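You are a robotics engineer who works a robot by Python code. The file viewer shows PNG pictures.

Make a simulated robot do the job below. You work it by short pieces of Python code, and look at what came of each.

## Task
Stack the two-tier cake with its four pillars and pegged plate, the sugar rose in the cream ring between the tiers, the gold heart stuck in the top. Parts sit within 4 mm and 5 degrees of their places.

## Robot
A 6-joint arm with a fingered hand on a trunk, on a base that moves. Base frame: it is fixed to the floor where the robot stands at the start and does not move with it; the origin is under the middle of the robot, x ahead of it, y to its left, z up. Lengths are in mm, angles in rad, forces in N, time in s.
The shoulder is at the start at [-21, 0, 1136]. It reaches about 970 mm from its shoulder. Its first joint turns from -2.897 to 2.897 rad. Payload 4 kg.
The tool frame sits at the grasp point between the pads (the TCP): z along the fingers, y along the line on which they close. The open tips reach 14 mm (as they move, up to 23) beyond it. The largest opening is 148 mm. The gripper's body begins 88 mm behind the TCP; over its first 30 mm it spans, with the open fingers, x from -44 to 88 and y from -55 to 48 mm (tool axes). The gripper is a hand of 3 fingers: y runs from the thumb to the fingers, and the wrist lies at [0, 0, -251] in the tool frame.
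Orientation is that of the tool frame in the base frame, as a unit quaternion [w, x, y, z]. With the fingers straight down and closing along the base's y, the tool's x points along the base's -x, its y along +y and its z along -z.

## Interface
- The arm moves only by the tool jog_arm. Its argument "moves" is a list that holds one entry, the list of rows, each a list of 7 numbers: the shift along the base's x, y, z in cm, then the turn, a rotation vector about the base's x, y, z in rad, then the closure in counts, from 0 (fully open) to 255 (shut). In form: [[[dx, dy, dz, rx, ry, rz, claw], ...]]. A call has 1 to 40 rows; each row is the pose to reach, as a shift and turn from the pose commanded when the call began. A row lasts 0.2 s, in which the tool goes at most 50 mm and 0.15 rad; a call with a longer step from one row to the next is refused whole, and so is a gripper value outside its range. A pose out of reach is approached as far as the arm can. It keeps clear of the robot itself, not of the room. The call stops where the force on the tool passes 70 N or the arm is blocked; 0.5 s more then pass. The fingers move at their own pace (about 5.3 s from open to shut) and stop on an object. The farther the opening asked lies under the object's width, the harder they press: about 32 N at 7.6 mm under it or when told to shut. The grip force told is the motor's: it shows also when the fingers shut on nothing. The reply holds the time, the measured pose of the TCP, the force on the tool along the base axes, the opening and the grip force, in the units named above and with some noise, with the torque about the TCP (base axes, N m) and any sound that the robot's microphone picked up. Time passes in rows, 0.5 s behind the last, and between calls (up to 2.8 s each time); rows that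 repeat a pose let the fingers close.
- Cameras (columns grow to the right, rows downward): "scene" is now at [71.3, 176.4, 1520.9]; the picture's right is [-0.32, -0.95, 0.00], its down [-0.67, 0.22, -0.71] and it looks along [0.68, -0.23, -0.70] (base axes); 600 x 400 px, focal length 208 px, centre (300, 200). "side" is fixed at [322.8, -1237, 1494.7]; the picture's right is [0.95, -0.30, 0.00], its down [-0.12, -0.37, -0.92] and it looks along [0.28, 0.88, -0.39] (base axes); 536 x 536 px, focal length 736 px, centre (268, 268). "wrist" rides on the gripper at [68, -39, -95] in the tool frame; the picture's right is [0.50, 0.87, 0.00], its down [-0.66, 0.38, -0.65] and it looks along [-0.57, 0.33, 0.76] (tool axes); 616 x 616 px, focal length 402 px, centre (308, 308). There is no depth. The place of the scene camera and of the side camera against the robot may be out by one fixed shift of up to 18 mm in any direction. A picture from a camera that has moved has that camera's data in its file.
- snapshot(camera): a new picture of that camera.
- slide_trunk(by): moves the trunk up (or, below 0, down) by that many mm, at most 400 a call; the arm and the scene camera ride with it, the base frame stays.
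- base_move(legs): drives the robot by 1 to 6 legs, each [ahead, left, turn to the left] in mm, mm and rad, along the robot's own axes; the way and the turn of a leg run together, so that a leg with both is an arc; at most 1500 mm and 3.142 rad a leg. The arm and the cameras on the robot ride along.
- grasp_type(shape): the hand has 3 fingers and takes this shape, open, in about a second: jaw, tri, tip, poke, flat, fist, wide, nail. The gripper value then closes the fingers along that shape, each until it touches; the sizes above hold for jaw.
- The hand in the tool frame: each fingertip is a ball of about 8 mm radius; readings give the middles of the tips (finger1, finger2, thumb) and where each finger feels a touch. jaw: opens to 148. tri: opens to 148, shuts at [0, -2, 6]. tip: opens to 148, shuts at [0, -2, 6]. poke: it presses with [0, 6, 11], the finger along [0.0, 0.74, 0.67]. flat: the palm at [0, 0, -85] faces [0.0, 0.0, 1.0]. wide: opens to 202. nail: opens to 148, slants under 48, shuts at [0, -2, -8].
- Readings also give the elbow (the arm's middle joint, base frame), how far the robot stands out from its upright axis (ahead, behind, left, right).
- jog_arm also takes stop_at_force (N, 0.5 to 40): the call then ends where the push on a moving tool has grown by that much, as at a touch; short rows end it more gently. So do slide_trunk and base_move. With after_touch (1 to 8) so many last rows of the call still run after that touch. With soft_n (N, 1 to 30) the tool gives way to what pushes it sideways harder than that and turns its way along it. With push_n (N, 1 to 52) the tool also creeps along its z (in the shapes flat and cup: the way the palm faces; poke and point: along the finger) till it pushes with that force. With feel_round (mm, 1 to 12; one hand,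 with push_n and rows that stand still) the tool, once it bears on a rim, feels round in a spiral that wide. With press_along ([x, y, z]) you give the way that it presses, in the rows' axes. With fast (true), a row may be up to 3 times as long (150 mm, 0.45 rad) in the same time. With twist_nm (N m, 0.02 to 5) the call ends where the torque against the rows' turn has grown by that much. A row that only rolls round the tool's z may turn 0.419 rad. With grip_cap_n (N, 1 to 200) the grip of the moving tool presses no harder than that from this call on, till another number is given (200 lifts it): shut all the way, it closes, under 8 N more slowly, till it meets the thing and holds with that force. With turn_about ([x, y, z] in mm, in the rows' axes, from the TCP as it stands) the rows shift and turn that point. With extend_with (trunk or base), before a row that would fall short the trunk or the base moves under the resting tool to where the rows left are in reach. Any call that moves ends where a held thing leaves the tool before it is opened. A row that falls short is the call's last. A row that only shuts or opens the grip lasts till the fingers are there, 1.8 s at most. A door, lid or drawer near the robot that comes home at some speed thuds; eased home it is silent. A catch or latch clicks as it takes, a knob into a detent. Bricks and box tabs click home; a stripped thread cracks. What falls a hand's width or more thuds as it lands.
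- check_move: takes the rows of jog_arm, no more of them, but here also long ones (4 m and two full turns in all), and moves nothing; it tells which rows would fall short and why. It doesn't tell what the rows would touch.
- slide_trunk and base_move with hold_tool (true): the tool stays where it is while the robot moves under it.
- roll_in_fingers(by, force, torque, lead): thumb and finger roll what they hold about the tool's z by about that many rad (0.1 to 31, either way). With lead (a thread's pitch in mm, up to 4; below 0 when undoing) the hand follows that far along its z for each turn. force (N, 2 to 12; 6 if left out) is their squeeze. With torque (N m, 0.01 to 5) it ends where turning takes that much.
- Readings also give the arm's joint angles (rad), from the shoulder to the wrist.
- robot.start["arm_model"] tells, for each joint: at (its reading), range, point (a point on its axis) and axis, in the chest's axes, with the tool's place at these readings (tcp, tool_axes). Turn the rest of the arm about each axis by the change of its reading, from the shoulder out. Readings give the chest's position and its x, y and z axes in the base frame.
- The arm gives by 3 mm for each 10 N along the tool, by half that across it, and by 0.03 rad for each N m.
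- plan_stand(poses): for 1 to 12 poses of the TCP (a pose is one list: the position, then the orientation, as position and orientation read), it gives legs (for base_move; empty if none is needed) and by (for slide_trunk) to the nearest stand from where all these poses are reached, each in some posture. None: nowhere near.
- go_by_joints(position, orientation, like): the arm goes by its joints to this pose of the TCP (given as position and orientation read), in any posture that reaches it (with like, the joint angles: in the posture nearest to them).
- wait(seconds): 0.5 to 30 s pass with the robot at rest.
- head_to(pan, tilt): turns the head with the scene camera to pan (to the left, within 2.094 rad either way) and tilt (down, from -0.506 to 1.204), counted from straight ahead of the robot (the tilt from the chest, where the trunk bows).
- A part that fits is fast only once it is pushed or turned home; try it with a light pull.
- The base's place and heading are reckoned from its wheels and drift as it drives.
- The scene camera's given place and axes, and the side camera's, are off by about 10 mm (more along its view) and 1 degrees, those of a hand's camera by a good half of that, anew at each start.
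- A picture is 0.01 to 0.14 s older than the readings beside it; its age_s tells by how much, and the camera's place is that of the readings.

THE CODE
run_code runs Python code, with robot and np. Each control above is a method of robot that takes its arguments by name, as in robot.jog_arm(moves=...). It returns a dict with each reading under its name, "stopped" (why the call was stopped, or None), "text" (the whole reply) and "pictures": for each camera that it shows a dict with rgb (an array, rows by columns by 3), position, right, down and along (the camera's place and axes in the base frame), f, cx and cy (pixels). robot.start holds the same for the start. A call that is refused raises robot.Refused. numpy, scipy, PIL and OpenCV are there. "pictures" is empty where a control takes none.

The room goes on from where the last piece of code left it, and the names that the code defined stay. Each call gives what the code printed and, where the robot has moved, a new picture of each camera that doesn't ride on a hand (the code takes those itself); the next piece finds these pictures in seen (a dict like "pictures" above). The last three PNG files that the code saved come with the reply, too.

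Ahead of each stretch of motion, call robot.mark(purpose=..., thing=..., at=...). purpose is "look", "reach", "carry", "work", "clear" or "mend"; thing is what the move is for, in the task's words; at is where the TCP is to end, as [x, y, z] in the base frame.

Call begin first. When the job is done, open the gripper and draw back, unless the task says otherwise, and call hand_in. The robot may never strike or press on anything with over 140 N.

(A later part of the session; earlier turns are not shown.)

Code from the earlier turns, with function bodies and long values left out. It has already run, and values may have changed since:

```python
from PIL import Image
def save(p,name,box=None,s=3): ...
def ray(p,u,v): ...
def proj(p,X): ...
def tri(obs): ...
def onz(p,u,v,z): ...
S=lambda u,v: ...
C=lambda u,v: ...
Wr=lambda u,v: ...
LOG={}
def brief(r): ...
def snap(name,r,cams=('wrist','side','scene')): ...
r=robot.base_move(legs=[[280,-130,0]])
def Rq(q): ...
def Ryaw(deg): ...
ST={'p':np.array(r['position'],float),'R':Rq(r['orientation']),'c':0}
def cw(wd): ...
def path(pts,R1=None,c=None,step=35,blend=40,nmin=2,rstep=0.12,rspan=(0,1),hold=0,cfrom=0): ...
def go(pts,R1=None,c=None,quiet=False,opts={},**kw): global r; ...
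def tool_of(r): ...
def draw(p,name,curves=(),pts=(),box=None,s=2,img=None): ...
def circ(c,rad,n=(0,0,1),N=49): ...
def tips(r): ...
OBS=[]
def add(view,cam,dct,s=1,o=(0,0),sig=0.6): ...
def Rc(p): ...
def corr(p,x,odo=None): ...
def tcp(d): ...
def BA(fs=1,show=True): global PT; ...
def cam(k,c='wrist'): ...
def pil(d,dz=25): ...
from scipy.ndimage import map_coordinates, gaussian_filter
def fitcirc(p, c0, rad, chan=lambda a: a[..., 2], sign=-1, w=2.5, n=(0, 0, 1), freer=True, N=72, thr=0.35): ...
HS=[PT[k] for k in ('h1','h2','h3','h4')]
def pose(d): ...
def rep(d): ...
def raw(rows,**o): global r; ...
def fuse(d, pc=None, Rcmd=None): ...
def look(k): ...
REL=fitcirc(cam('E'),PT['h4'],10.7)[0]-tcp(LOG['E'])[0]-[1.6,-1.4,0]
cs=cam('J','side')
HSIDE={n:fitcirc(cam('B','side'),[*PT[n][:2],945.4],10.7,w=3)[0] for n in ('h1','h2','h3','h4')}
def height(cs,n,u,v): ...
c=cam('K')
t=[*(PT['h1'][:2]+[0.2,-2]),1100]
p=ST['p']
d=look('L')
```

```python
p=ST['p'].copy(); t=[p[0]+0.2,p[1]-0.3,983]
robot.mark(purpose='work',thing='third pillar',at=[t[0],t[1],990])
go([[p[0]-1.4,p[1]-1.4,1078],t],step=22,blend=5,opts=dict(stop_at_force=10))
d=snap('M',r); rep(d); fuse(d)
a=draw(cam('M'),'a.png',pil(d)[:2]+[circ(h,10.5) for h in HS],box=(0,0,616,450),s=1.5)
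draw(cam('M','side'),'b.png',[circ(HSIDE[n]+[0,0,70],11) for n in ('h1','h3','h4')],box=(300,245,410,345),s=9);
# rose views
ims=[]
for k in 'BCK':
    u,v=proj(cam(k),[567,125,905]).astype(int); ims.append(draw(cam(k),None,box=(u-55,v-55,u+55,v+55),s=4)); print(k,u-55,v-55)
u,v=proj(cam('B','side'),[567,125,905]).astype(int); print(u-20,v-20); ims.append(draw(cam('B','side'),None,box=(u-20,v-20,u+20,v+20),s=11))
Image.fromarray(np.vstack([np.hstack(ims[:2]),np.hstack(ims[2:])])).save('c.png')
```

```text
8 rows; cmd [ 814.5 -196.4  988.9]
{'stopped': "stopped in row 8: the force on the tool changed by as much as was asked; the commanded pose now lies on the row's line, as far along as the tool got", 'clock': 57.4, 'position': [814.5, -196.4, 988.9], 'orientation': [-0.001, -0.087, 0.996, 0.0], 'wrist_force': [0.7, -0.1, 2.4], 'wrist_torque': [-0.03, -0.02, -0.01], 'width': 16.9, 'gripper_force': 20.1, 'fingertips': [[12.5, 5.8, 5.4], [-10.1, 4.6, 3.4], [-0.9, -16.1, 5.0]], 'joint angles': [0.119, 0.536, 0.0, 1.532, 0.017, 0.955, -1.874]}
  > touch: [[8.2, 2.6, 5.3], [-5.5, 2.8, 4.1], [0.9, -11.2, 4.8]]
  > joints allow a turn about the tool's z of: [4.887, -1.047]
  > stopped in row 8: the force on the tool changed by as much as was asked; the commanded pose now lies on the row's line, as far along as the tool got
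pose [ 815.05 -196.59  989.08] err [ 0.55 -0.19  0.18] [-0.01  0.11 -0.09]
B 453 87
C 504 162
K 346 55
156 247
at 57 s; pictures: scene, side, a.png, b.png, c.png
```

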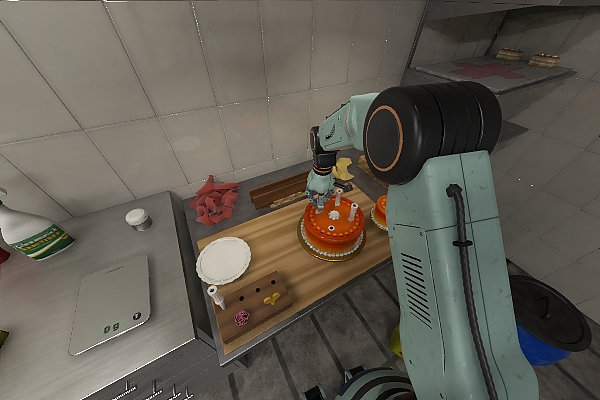

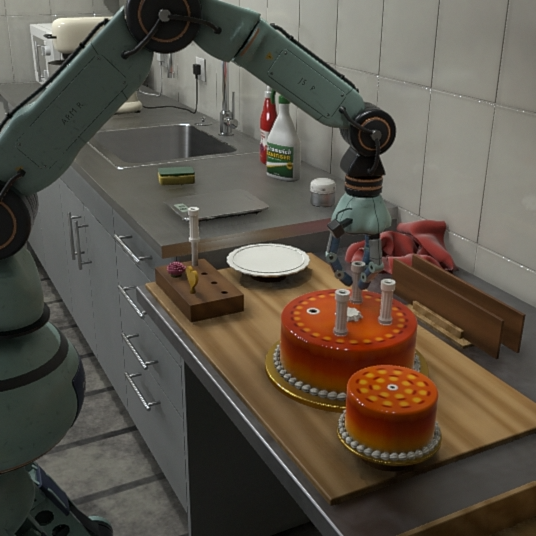

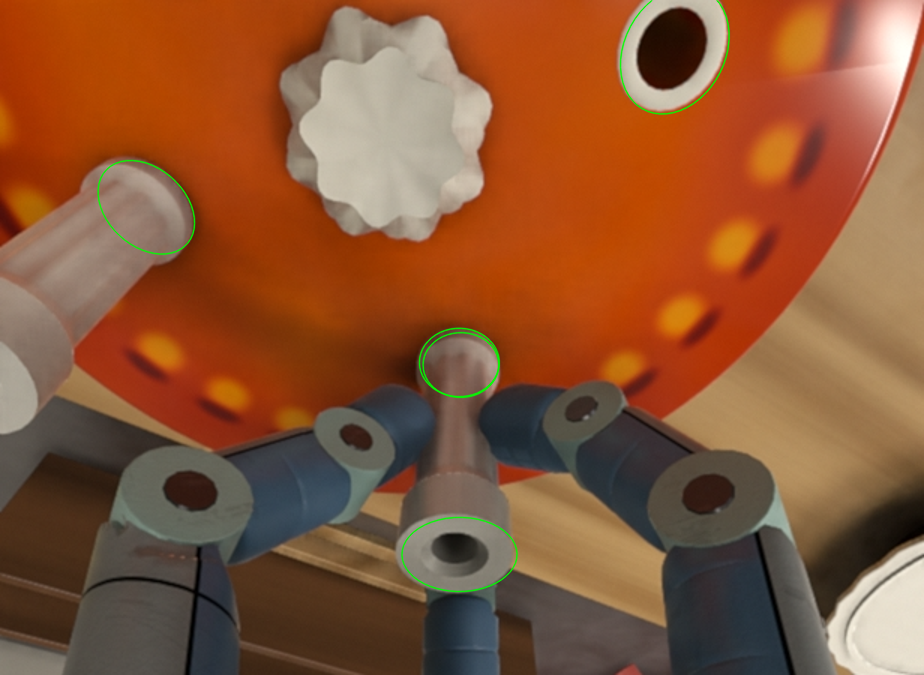

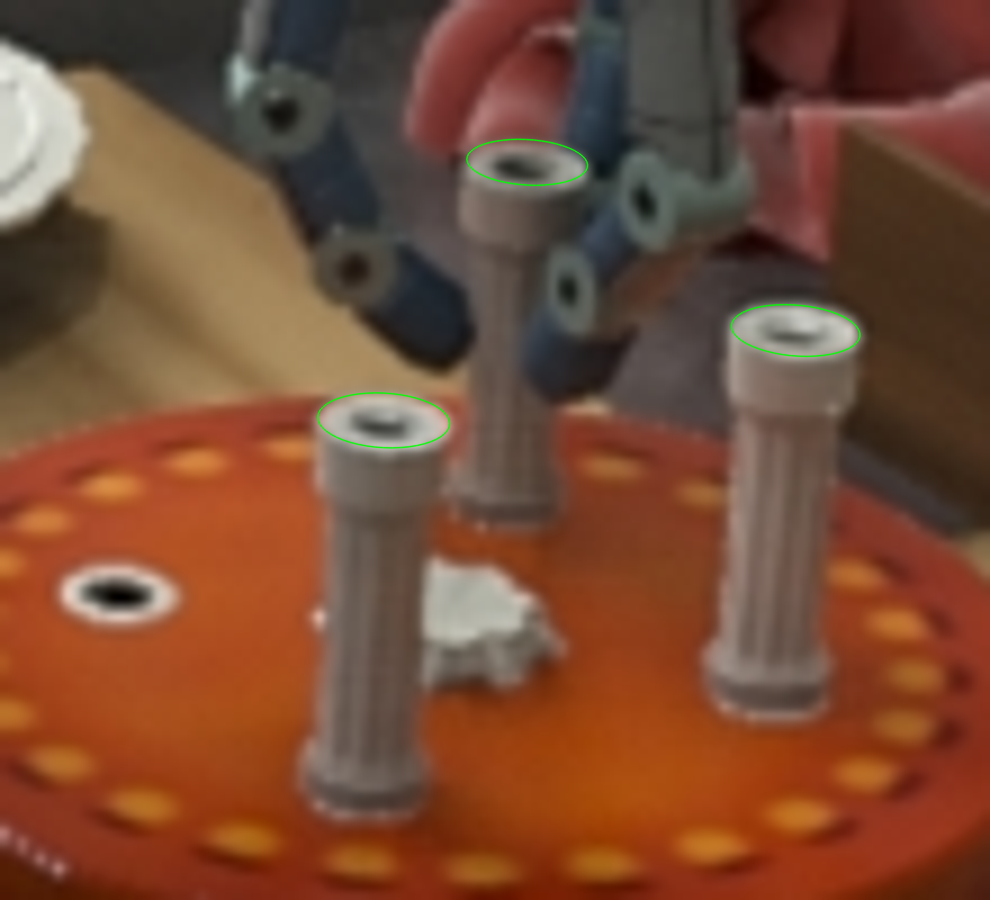

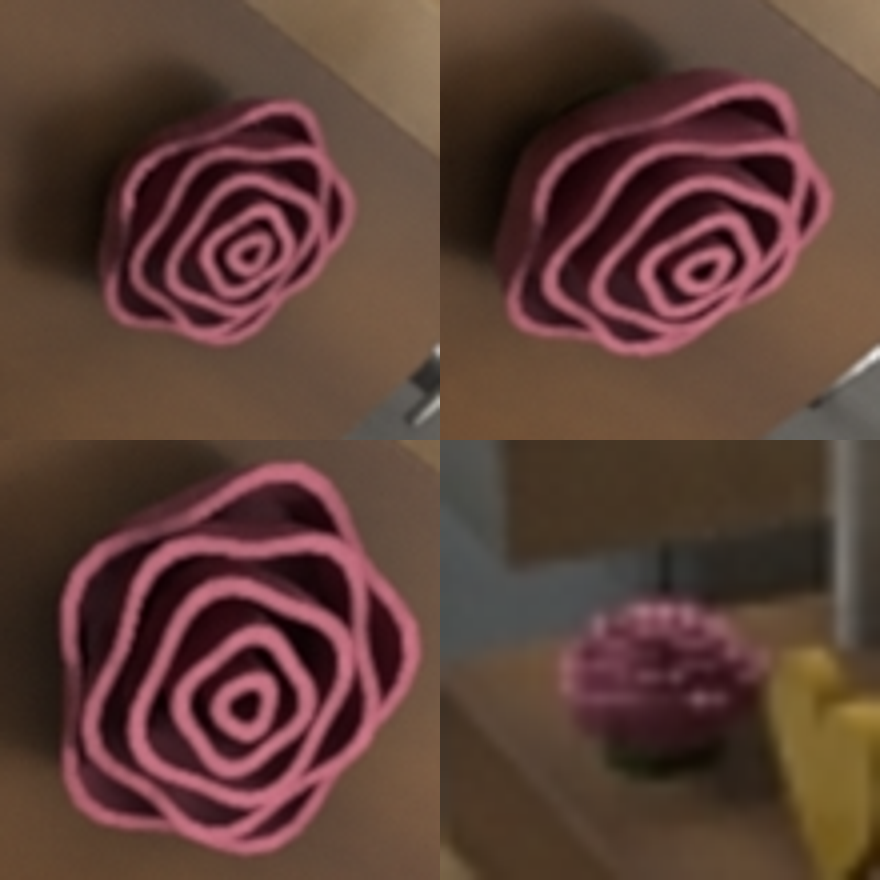

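```python
add('B','wrist',dict(rt=(251,254)),4,(453,87),sig=0.4);add('C','wrist',dict(rt=(702-440,271)),4,(504,162),sig=0.4);add('K','wrist',dict(rt=(246,705-440)),4,(346,55),sig=0.4)
add('B','wrist',dict(ra=(303,107)),4,(453,87),sig=1);add('C','wrist',dict(ra=(772-440,90)),4,(504,162),sig=1);add('K','wrist',dict(ra=(295,470-440)),4,(346,55),sig=1)
add('K','wrist',dict(b2=(74,217),b3=(1057,240)),2)
OBS[:]=[o for o in OBS if o[:3] not in (('A','wrist','h3'),)]
for v,ns in (('I',['h3','h2']),('L',['h1']),('G',['h3']),('F',['h3']),('J',['h2']),('M',['h2']),('C',['p3','p4']),('B',['p4']),('H',['p3','p2']),('K',['p2','p1'])):
    for n in ns:
        c,rad,k=fitcirc(cam(v),PT[n],10.7 if n[0]=='h' else 11.1,w=2.2 if n[0]=='h' else 1.6); uv=proj(cam(v),c); print(v,n,c,rad,k)
        OBS[:]=[o for o in OBS if o[:3]!=(v,'wrist',n)]; add(v,'wrist',{n:uv},sig=0.8)
BA(1)
CC=np.mean([PT[k] for k in ('h1','h2','h3','h4')],0); print('centre',CC)
ims=[]
for k in 'EGLM':
    u,v=proj(cam(k),CC+[0,0,5]).astype(int); v=max(v,90); ims.append(draw(cam(k),None,[circ(CC+[0,0,8],16),circ(CC,21)],[CC+[0,0,8]],box=(u-90,v-90,u+90,v+90),s=3)); print(k,u-90,v-90)
Image.fromarray(np.vstack([np.hstack(ims[:2]),np.hstack(ims[2:])])).save('c.png')
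rt=PT['rt']
Image.fromarray(np.hstack([draw(cam('B','side'),None,[circ([*rt[:2],886.8],11),circ([*rt[:2],PT['ra'][2]],20)],[rt],box=(156,247,196,287),s=14),draw(cam('B','side'),None,[circ(CC+[0,0,8],16),circ(CC,21)],box=(328,295,368,335),s=14)])).save('b.png')
```

```text
I h3 [ 747.81 -293.02  945.  ] 10.72 59
I h2 [ 733.3 -210.2  945.4] 10.8 73
L h1 [ 816.52 -196.    945.65] 10.73 63
G h3 [ 747.21 -293.51  945.  ] 10.55 54
F h3 [ 747.47 -294.37  945.  ] 10.59 52
J h2 [ 734.11 -197.93  945.4 ] 19.99 32
M h2 [ 732.83 -210.78  945.4 ] 10.6 52
C p3 [ 632.41   71.58 1009.7 ] 11.17 58
C p4 [ 641.47   22.86 1009.09] 11.16 38
B p4 [ 641.48   22.83 1009.09] 11.18 65
H p3 [ 632.35   71.04 1009.7 ] 10.96 40
H p2 [ 623.8   119.38 1009.95] 10.98 63
K p2 [ 623.75  120.79 1009.95] 11.14 46
K p1 [ 615.29  170.39 1009.88] 11.23 68
wrist [  0.32  -5.5  -10.94 -13.09   3.52  -0.84  -0.36] [0.47 0.45 0.79 0.94 0.91 0.84 0.92]
side [  8.01   5.61  20.67  -5.05  -3.45 -10.92   0.01] [2.86 2.54 2.58 2.06 2.28 1.76 1.  ]
scene [ 3.11 -4.98  5.77 -8.87 11.34  2.37 -0.02] [3.23 2.96 1.9  3.85 4.26 2.77 1.  ]
odo [ 0.57 -1.64 -0.09] cost 94.75205092980218 107
b2 [674.26   3.97 886.71] [0.61 0.6  0.83]
b3 [532.84 179.3  887.46] [0.53 0.81 1.09]
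bc [512.92 186.23 850.61] [0.77 1.24 1.67]
bf [902.6  255.31 850.74] [1.54 2.2  1.87]
bn [567.52 -15.31 886.26] [0.65 0.78 0.99]
cf [559.1  241.83 909.25] [2.32 3.2  2.85]
cw [1166.62  349.11  907.78] [4.56 3.46 2.27]
e4 [ 827.24 -281.29 1126.08] [1.12 1.1  1.28]
h1 [ 815.93 -196.39  945.4 ] [0.53 0.62 0.78]
h2 [ 732.99 -210.53  945.66] [0.52 0.59 0.74]
h3 [ 747.37 -293.49  945.18] [0.53 0.65 1.03]
h4 [ 830.06 -279.21  945.4 ] [0.61 0.67 1.27]
p1 [ 615.36  170.6  1009.82] [0.82 1.28 1.04]
p2 [ 624.99  121.93 1008.63] [0.68 0.77 0.83]
p3 [ 632.36   71.45 1009.8 ] [0.6  0.71 0.77]
p4 [ 640.96   22.71 1009.56] [0.61 0.65 0.79]
ra [550.71 116.79 907.24] [0.56 0.89 1.44]
rt [567.48 126.92 914.18] [0.51 0.65 0.88]
sm [ 746.97 -472.45  955.29] [1.14 1.71 1.53]
t1 [1195.66  273.84  905.98] [9.1  4.76 3.6 ]
  big ('E', 'wrist', 'h2') [0.77 0.06]
  big ('E', 'wrist', 'h3') [-0.07 -2.44]
  big ('J', 'wrist', 'h2') [-12.7  -12.61]
centre [ 781.59 -244.9   945.41]
E 312 34
G 367 128
L 187 0
M 165 4
at 57 s; pictures: c.png, b.png
```

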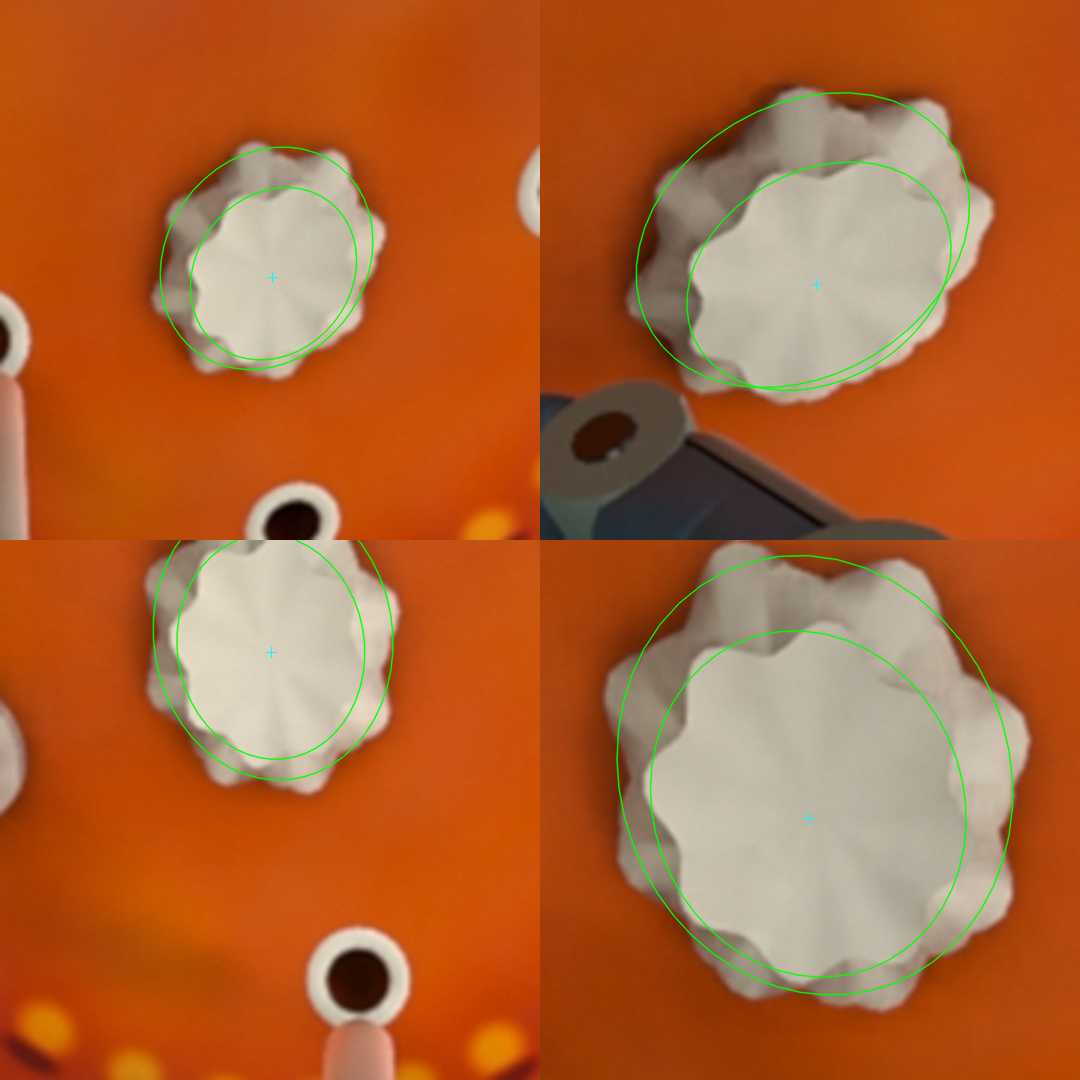

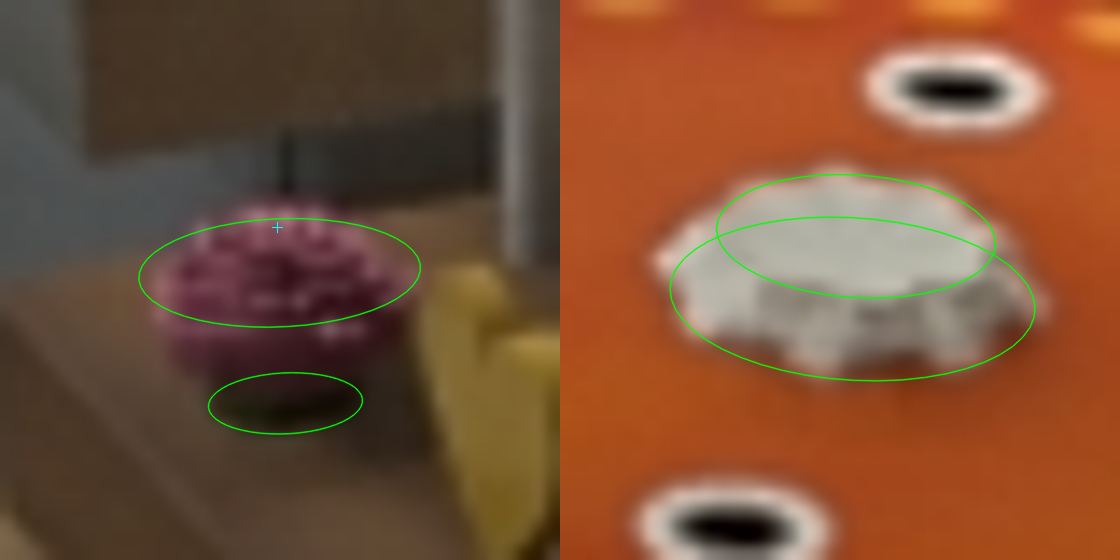

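```python
OBS[:]=[o for o in OBS if o[:3] not in (('J','wrist','h2'),('E','wrist','h3'),('H','wrist','p2'))]
BA(1,False); CC=np.mean([PT[k] for k in ('h1','h2','h3','h4')],0); print(CC,PT['rt'],PT['p1'])
robot.mark(purpose='clear',thing='third pillar',at=[815,-197,989])
ST['p']=pose(LOG['M'])[0]
raw([[0.4,0,0,cw(38)]]); print(r['stopped'],r['width'],r['wrist_force'])
assert r['width']>33
rt=PT['rt']; t=[rt[0],rt[1],945]; p=ST['p']
robot.mark(purpose='reach',thing='sugar rose',at=[rt[0],rt[1],907])
go([[p[0],p[1],1075],[t[0],t[1],1075],t],Ryaw(-35),cw(56),step=38,blend=45,rspan=(0.25,0.7),cfrom=0.25)
d=look('N'); c=cam('N')
a=draw(c,'a.png',[circ([*rt[:2],906],19)],[rt])
draw(cam('N','side'),'b.png',box=(110,150,260,330),s=6);
```

```text
wrist [  0.15  -5.54 -10.98 -13.38   3.72  -0.93  -0.41] [0.47 0.45 0.79 0.94 0.92 0.83 0.92]
side [  8.86   6.91  20.44  -4.    -4.06 -11.03   0.01] [2.87 2.57 2.58 2.09 2.28 1.76 1.  ]
scene [ 3.99 -4.61  6.1  -8.32 10.44  2.7  -0.02] [3.25 2.96 1.9  3.85 4.27 2.77 1.  ]
odo [ 0.64 -1.6  -0.38] cost 32.578661284573876 104
[ 781.68 -245.03  945.33] [567.55 126.78 914.26] [ 615.15  170.02 1010.19]
None 37.6 [1.1, 0.2, -0.2]
24 rows; cmd [567.55 126.78 945.  ]
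{'stopped': None, 'clock': 63.9, 'position': [568.8, 125.8, 944.5], 'orientation': [0.0, 0.301, 0.954, -0.003], 'wrist_force': [0.0, 0.7, -0.2], 'wrist_torque': [0.0, 0.03, -0.01], 'width': 55.6, 'gripper_force': 0.1, 'fingertips': [[31.0, 17.6, 5.8], [-31.3, 18.5, 6.0], [-0.4, -36.4, 6.3]], 'joint angles': [-0.709, 0.316, 0.0, 2.157, -0.145, 0.586, -0.136]}
  > joints allow a turn about the tool's z of: [3.142, -2.793]
pose [568.86 125.73 944.29] err [ 1.31 -1.05 -0.71] [-0.28  0.15 -0.06]
at 64 s; pictures: scene, side, a.png, b.png
```

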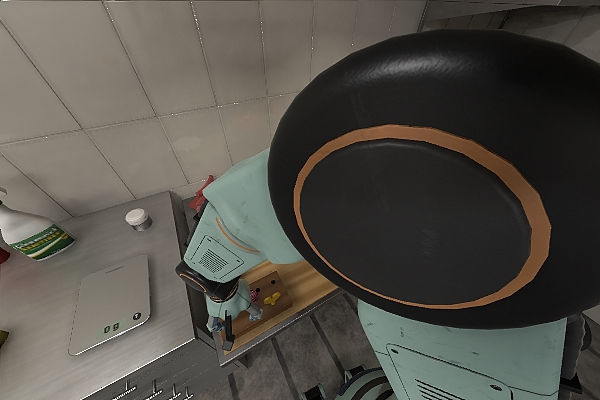

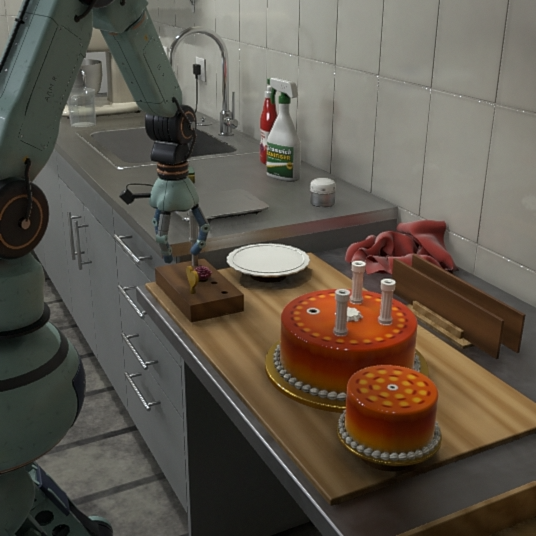

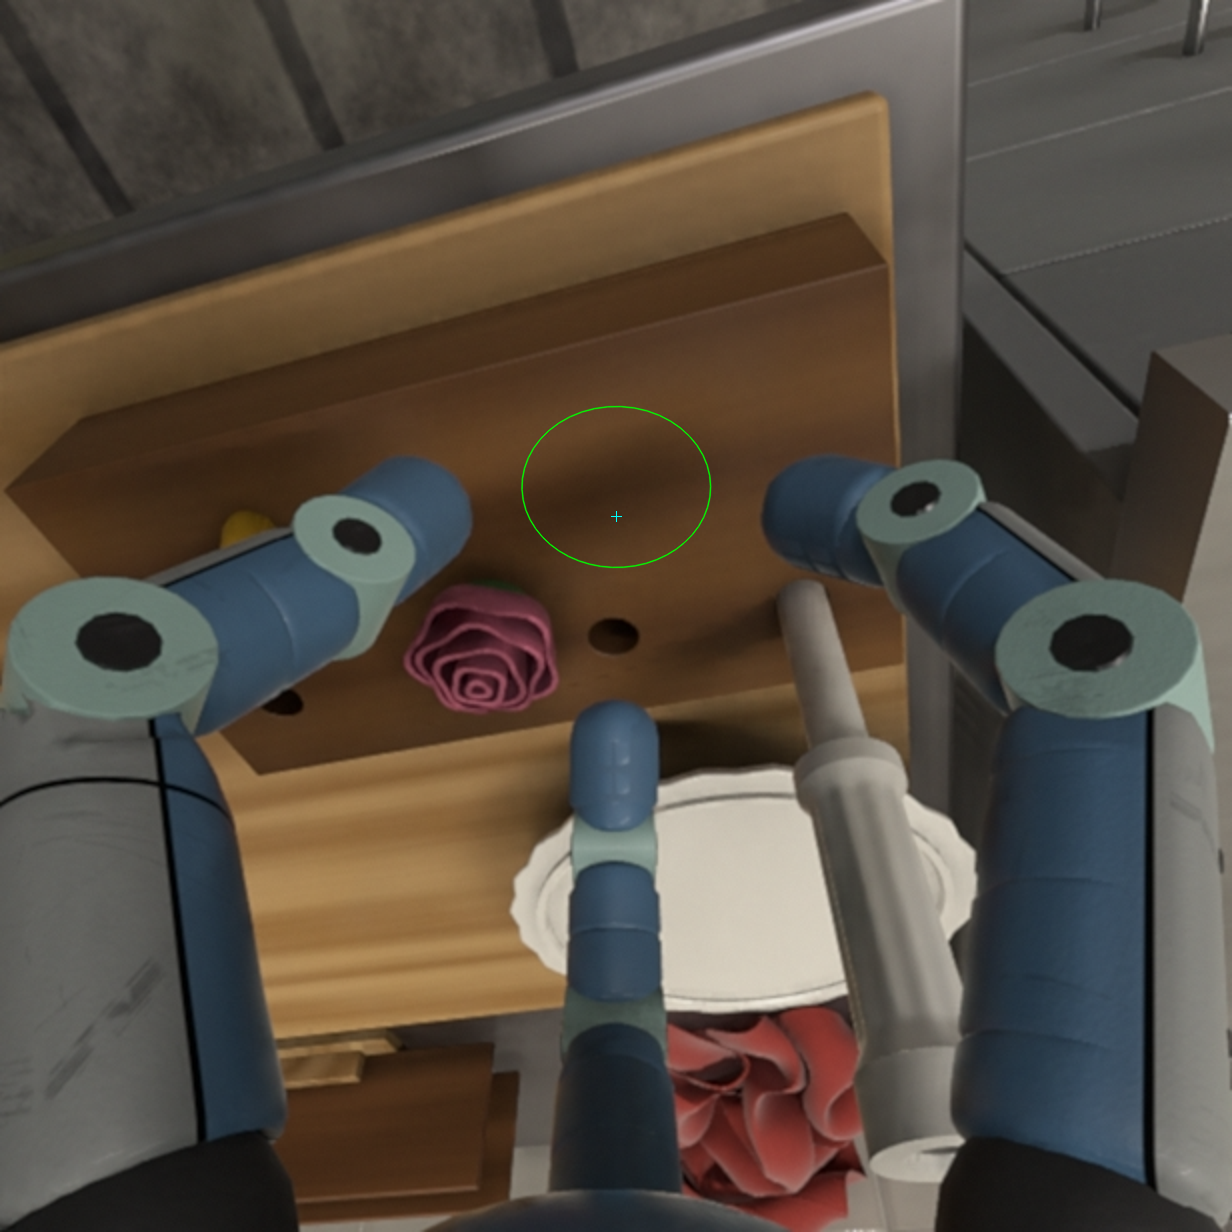

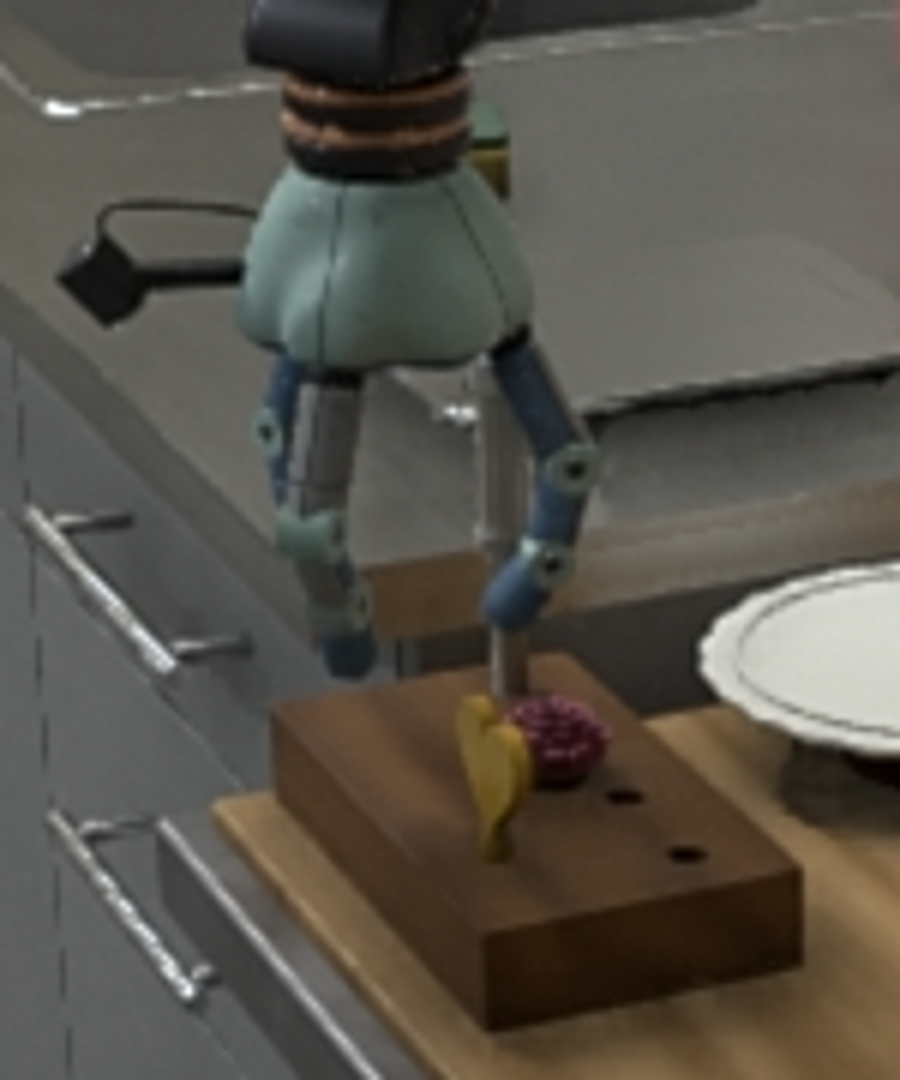

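```python
d2=snap('N2',r)
a=LOG['M']['side']['rgb'].astype(float); b=LOG['N']['side']['rgb'].astype(float)
df=np.abs(gaussian_filter(a/a.mean()-b/b.mean(),(1,1,0))).sum(2)
Image.fromarray(np.clip(df*300,0,255).astype(np.uint8)).resize((1072,1072)).save('a.png')
print('still?',np.abs(gaussian_filter(LOG['N2']['wrist']['rgb'].astype(float)-LOG['N']['wrist']['rgb'],(1,1,0))).max())
rt2=onz(cam('N'),479/2,690/2,914.2); print(rt2)
draw(cam('N'),'b.png',[circ([*rt2[:2],906],19),circ([*rt2[:2],886.8],11),circ(PT['p1'],11),circ([*PT['p2'][:2],886.8],7)],[rt2,PT['b3'],PT['b2']],box=(110,110,500,600),s=2.5)
draw(cam('N','side'),'c.png',[circ([*rt2[:2],906],19),circ([*rt2[:2],886.8],11)],[rt2],box=(170,245,230,305),s=12);
```

```text
still? 12.717753820196556
[613.73  90.52 914.2 ]
at 64 s; pictures: a.png, b.png, c.png
```

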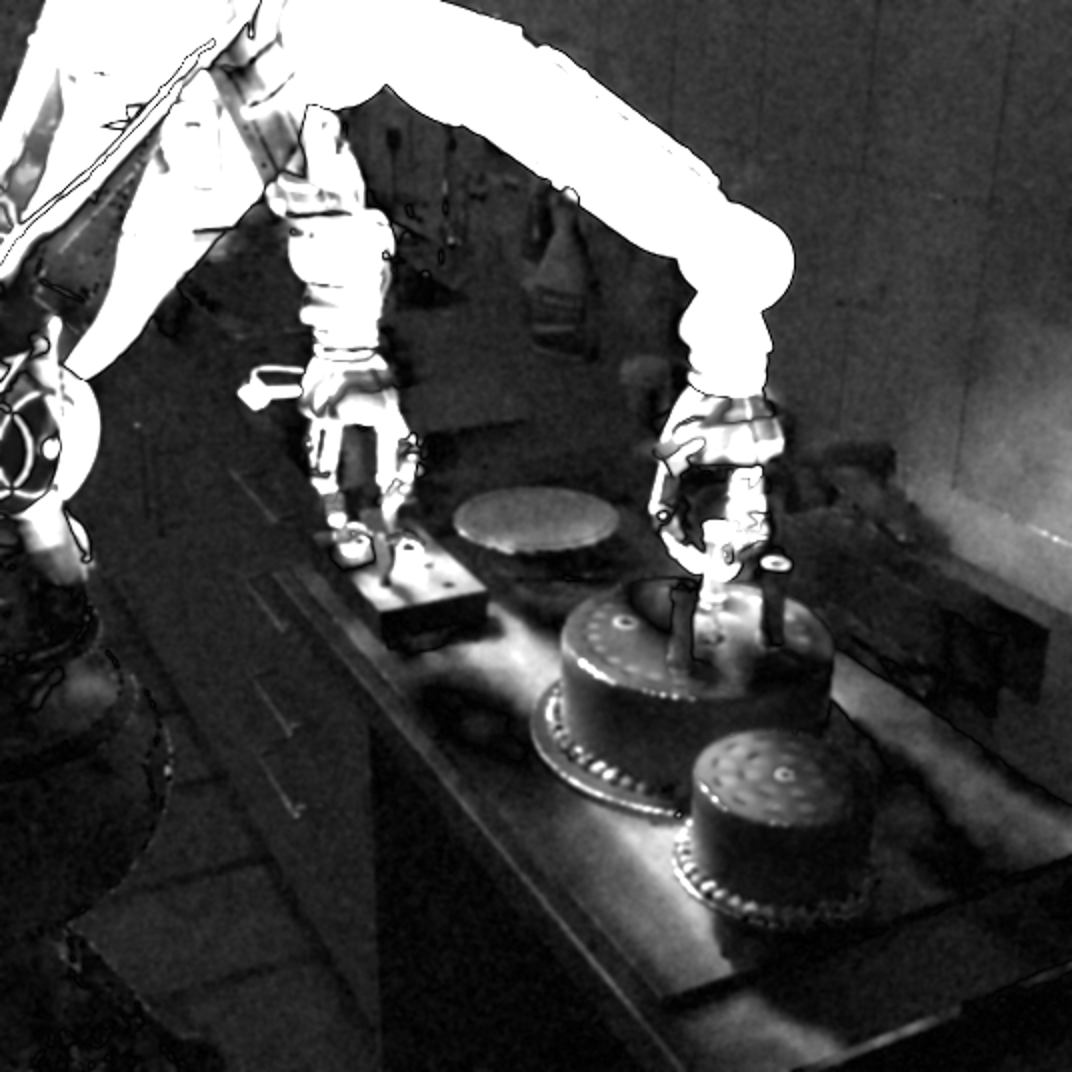

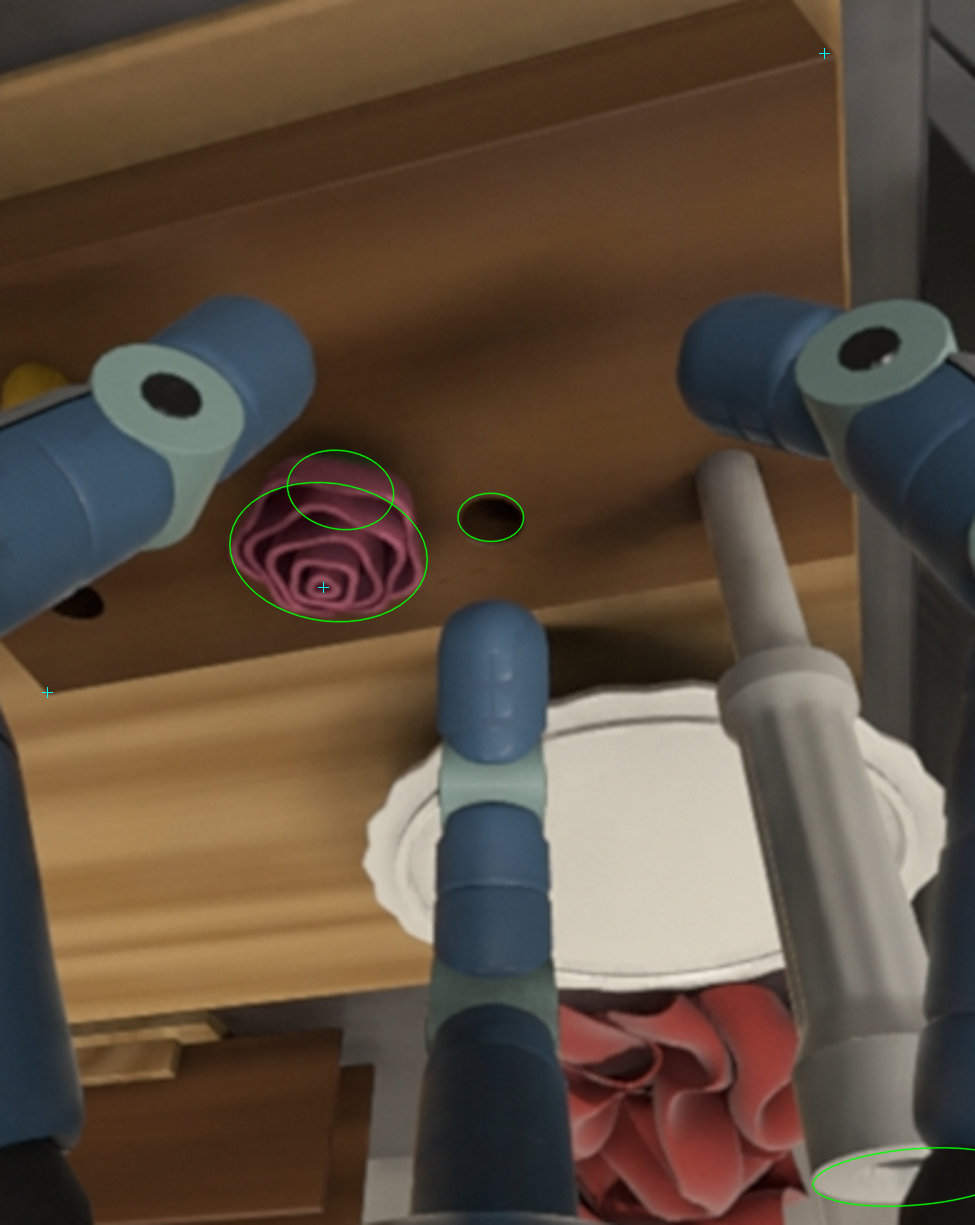

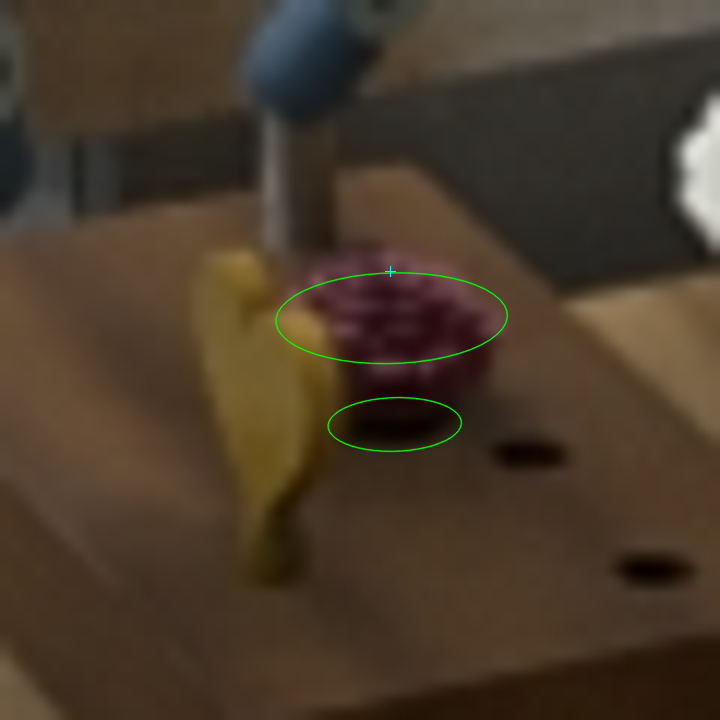

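```python
def gorows(P,Y,c=None,**o):
    global r
    cs=[ST['c'] if c is None else c]*len(P) if np.ndim(c)==0 else c
    rows=[[float(x) for x in list((np.array(p)-ST['p'])/10)+list(((Ryaw(y) if np.isscalar(y) else y)*ST['R'].inv()).as_rotvec())+[k]] for p,y,k in zip(P,Y,cs)]
    r=robot.jog_arm(moves=[rows],**o); y=Y[-1]
    ST.update(p=np.array(P[-1],float),R=Ryaw(y) if np.isscalar(y) else y,c=cs[-1])
    if r['stopped']: ST['p']=np.array(r['position'],float)
    brief(r)
ss=lambda t:(lambda u:3*u*u-2*u**3)(np.clip(t,0,1))
p0=ST['p'].copy(); g=np.array([613.0-1.0,90.7+0.8]); P=[];Y=[]
for i in range(1,18):
    s=ss((i-0.5)/11.5); z=945+24*ss(i/4)-(969-907.5)*ss((i-9)/8)
    P.append([*(p0[:2]+(g-p0[:2])*s),z]); Y.append(float(-35+50*s))
print(np.c_[np.array(P),Y])
robot.mark(purpose='reach',thing='sugar rose',at=[613,91,907])
gorows(P,Y)
d=look('O'); c=cam('O')
a=draw(c,'a.png',[circ([*tcp(d)[0][:2],906],19)],[[*tcp(d)[0][:2],914.2]])
draw(cam('O','side'),'b.png',box=(150,190,260,320),s=7);
```

```text
[[567.8  126.58 948.75 -34.72]
 [569.62 125.13 957.   -32.67]
 [572.94 122.5  965.25 -28.94]
 [577.4  118.96 969.   -23.92]
 [582.64 114.8  969.   -18.02]
 [588.33 110.29 969.   -11.63]
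 [594.1  105.71 969.    -5.14]
 [599.61 101.34 969.     1.06]
 [604.5   97.45 969.     6.57]
 [608.43  94.33 966.36  10.99]
 [611.05  92.25 959.39  13.93]
 [612.    91.5  949.54  15.  ]
 [612.    91.5  938.25  15.  ]
 [612.    91.5  926.96  15.  ]
 [612.    91.5  917.11  15.  ]
 [612.    91.5  910.14  15.  ]
 [612.    91.5  907.5   15.  ]]
{'stopped': None, 'clock': 67.7, 'position': [613.0, 90.5, 907.0], 'orientation': [-0.001, -0.13, 0.991, 0.001], 'wrist_force': [0.2, -0.6, -0.6], 'wrist_torque': [0.02, -0.01, 0.03], 'width': 55.6, 'gripper_force': 0.1, 'fingertips': [[31.0, 17.6, 5.8], [-31.3, 18.5, 6.0], [-0.4, -36.4, 6.3]], 'joint angles': [-0.564, 0.417, 0.0, 2.121, -0.129, 0.504, -1.161]}
  > joints allow a turn about the tool's z of: [4.189, -1.745]
pose [613.09  90.57 906.65] err [ 1.09 -0.93 -0.85] [ 0.15  0.12 -0.05]
at 68 s; pictures: scene, side, a.png, b.png
```

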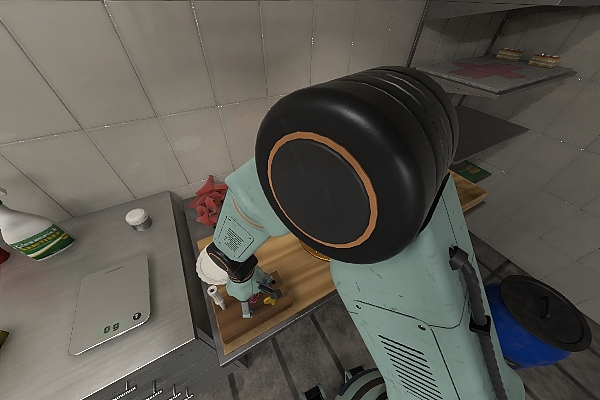

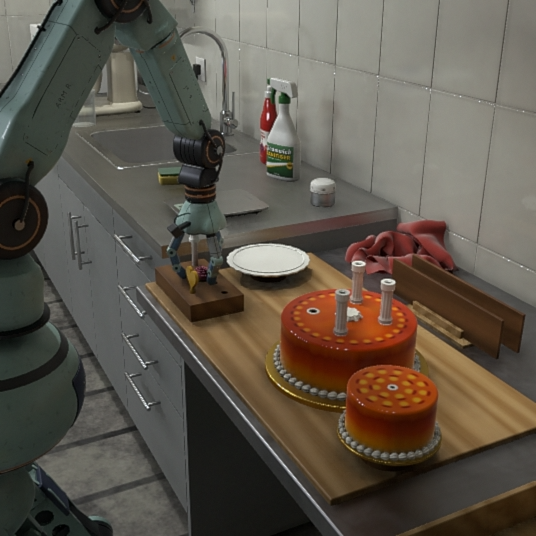

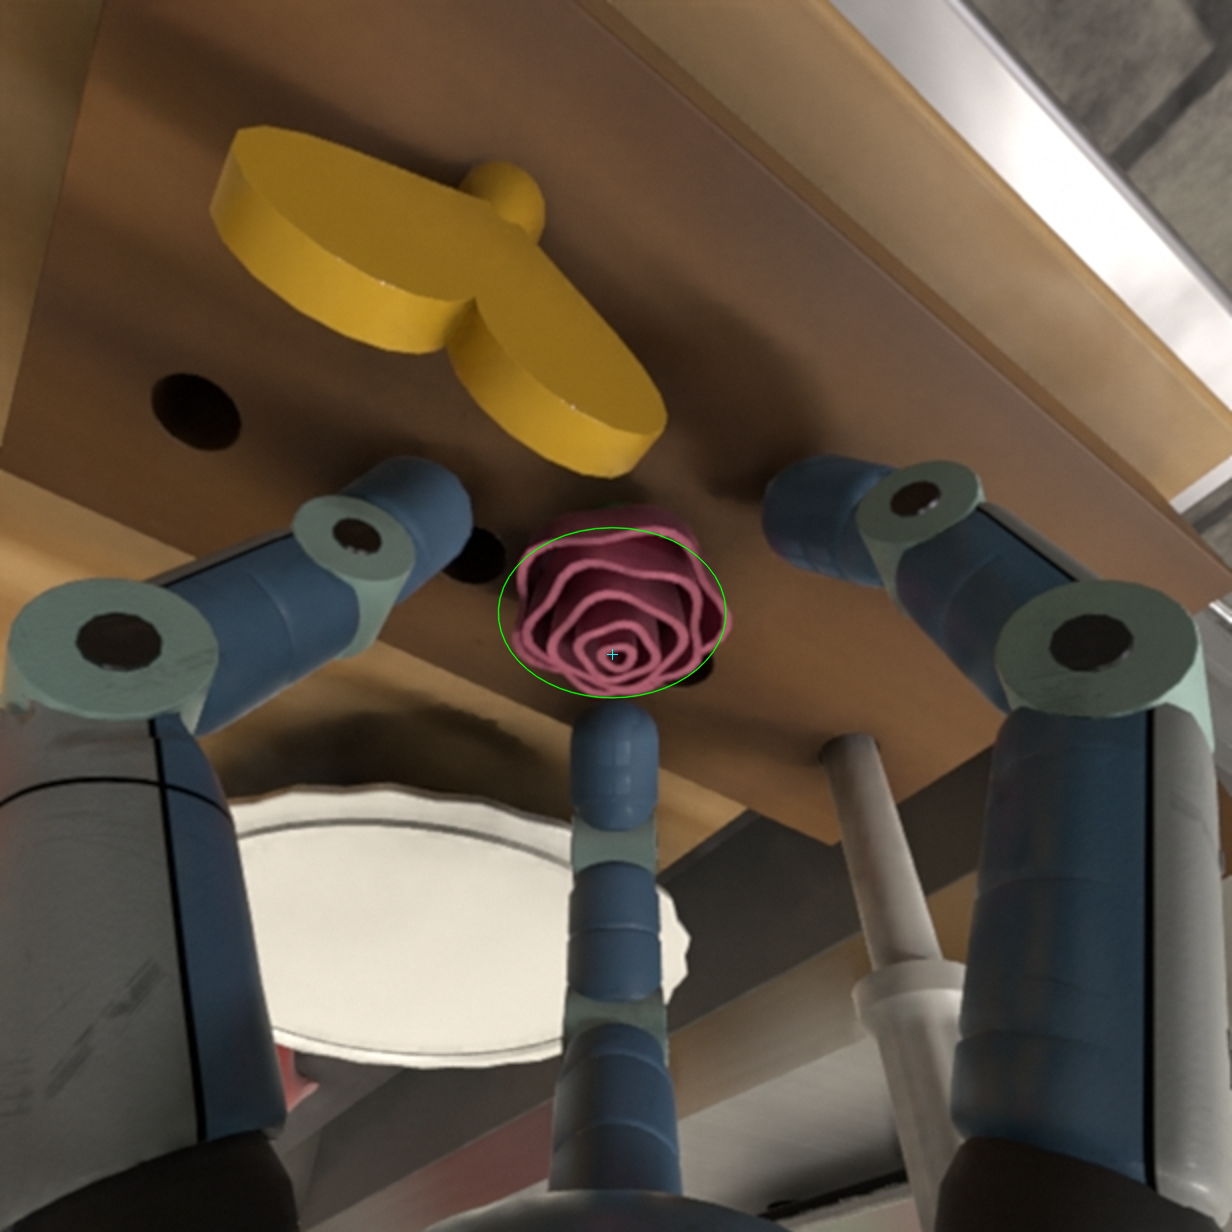

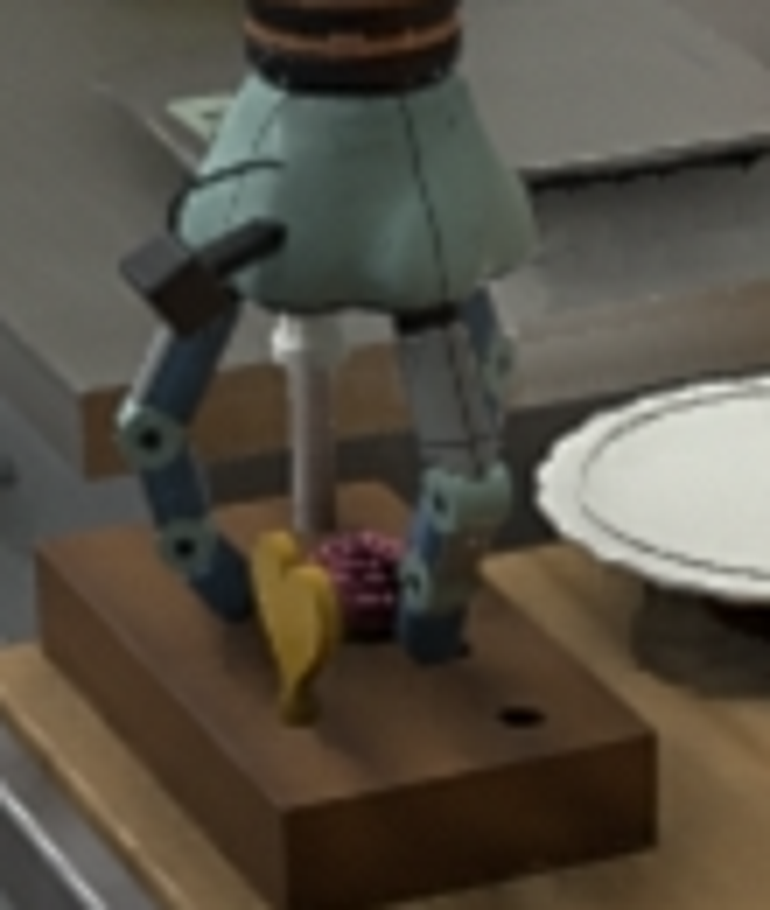

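```python
raw([[0,0,0,255]],grip_cap_n=4); brief(r)
if r['gripper_force']<2: raw([[0,0,0,255]]*3); brief(r)
d=look('P'); c=cam('P')
a=draw(c,'a.png',[circ([*tcp(d)[0][:2],906],19)],[[*tcp(d)[0][:2],914.2]],box=(180,200,440,440),s=4)
```

```text
{'stopped': None, 'clock': 69.3, 'position': [612.8, 90.6, 907.1], 'orientation': [-0.001, -0.13, 0.991, 0.001], 'wrist_force': [0.0, 0.2, -0.1], 'wrist_torque': [0.0, -0.02, -0.01], 'width': 30.2, 'gripper_force': 3.8, 'fingertips': [[19.5, 10.6, 6.2], [-21.1, 11.1, 5.4], [0.1, -22.1, 6.6]], 'joint angles': [-0.565, 0.417, 0.0, 2.121, -0.129, 0.504, -1.161]}
  > mean force: [0.16, -0.01, 0.14]
  > touch: [[13.9, 7.4, 5.0], [-16.3, 9.1, 4.9], [-0.4, -15.8, 4.6]]
  > joints allow a turn about the tool's z of: [4.189, -1.745]
pose [612.89  90.68 906.75] err [ 0.89 -0.82 -0.75] [ 0.15  0.11 -0.04]
at 69 s; pictures: scene, side, a.png
```

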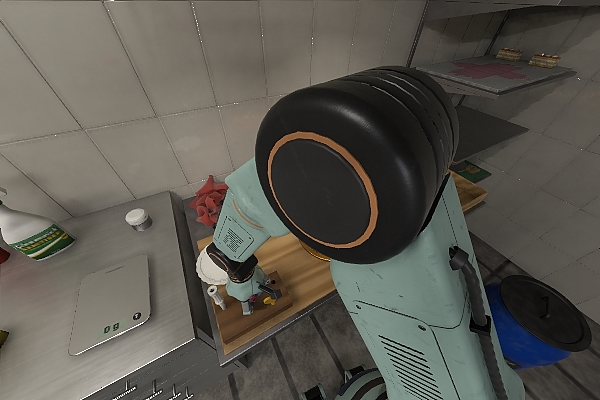

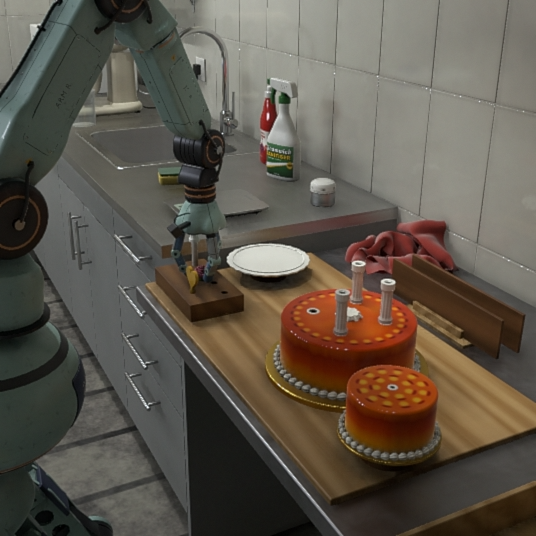

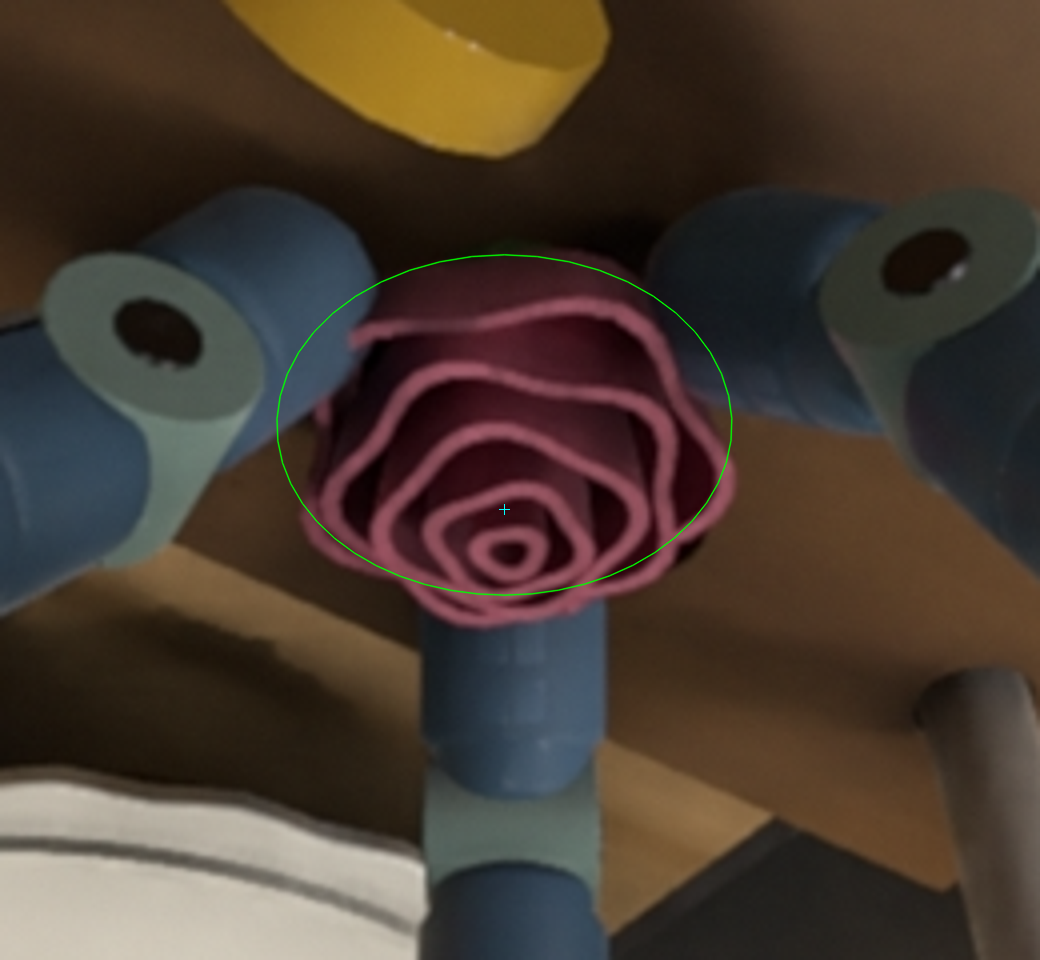

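```python
t=[CC[0]-2.5,CC[1]-1.3,992]; p=ST['p']
robot.mark(purpose='carry',thing='sugar rose',at=[t[0],t[1],972])
go([[p[0],p[1],1075],[t[0],t[1],1075],t],Ryaw(-5.3),step=32,blend=38,rspan=(0.38,0.7))
d=look('Q'); c=cam('Q')
a=draw(c,'a.png',[circ(CC+[0,0,8],16)]+[circ(PT['h2'],10.7)],[CC+[0,0,8]])
draw(cam('Q','side'),'b.png',box=(300,240,410,345),s=9);
```

```text
29 rows; cmd [ 779.18 -246.33  992.  ]
{'stopped': None, 'clock': 75.4, 'position': [780.5, -247.7, 990.5], 'orientation': [0.0, 0.047, 0.999, 0.002], 'wrist_force': [-0.8, -0.8, -0.6], 'wrist_torque': [0.01, -0.04, 0.02], 'width': 30.1, 'gripper_force': 4.2, 'fingertips': [[19.5, 10.6, 6.2], [-21.1, 11.1, 5.4], [0.1, -22.1, 6.6]], 'joint angles': [0.225, 0.471, 0.0, 1.648, 0.038, 0.904, -1.728]}
  > touch: [[14.0, 7.9, 4.9], [-16.0, 8.5, 6.1], [0.3, -16.2, 4.3]]
  > joints allow a turn about the tool's z of: [4.712, -1.222]
pose [ 780.53 -247.38  990.55] err [ 1.35 -1.05 -1.45] [ 0.17 -0.06 -0.08]
at 75 s; pictures: scene, side, a.png, b.png
```

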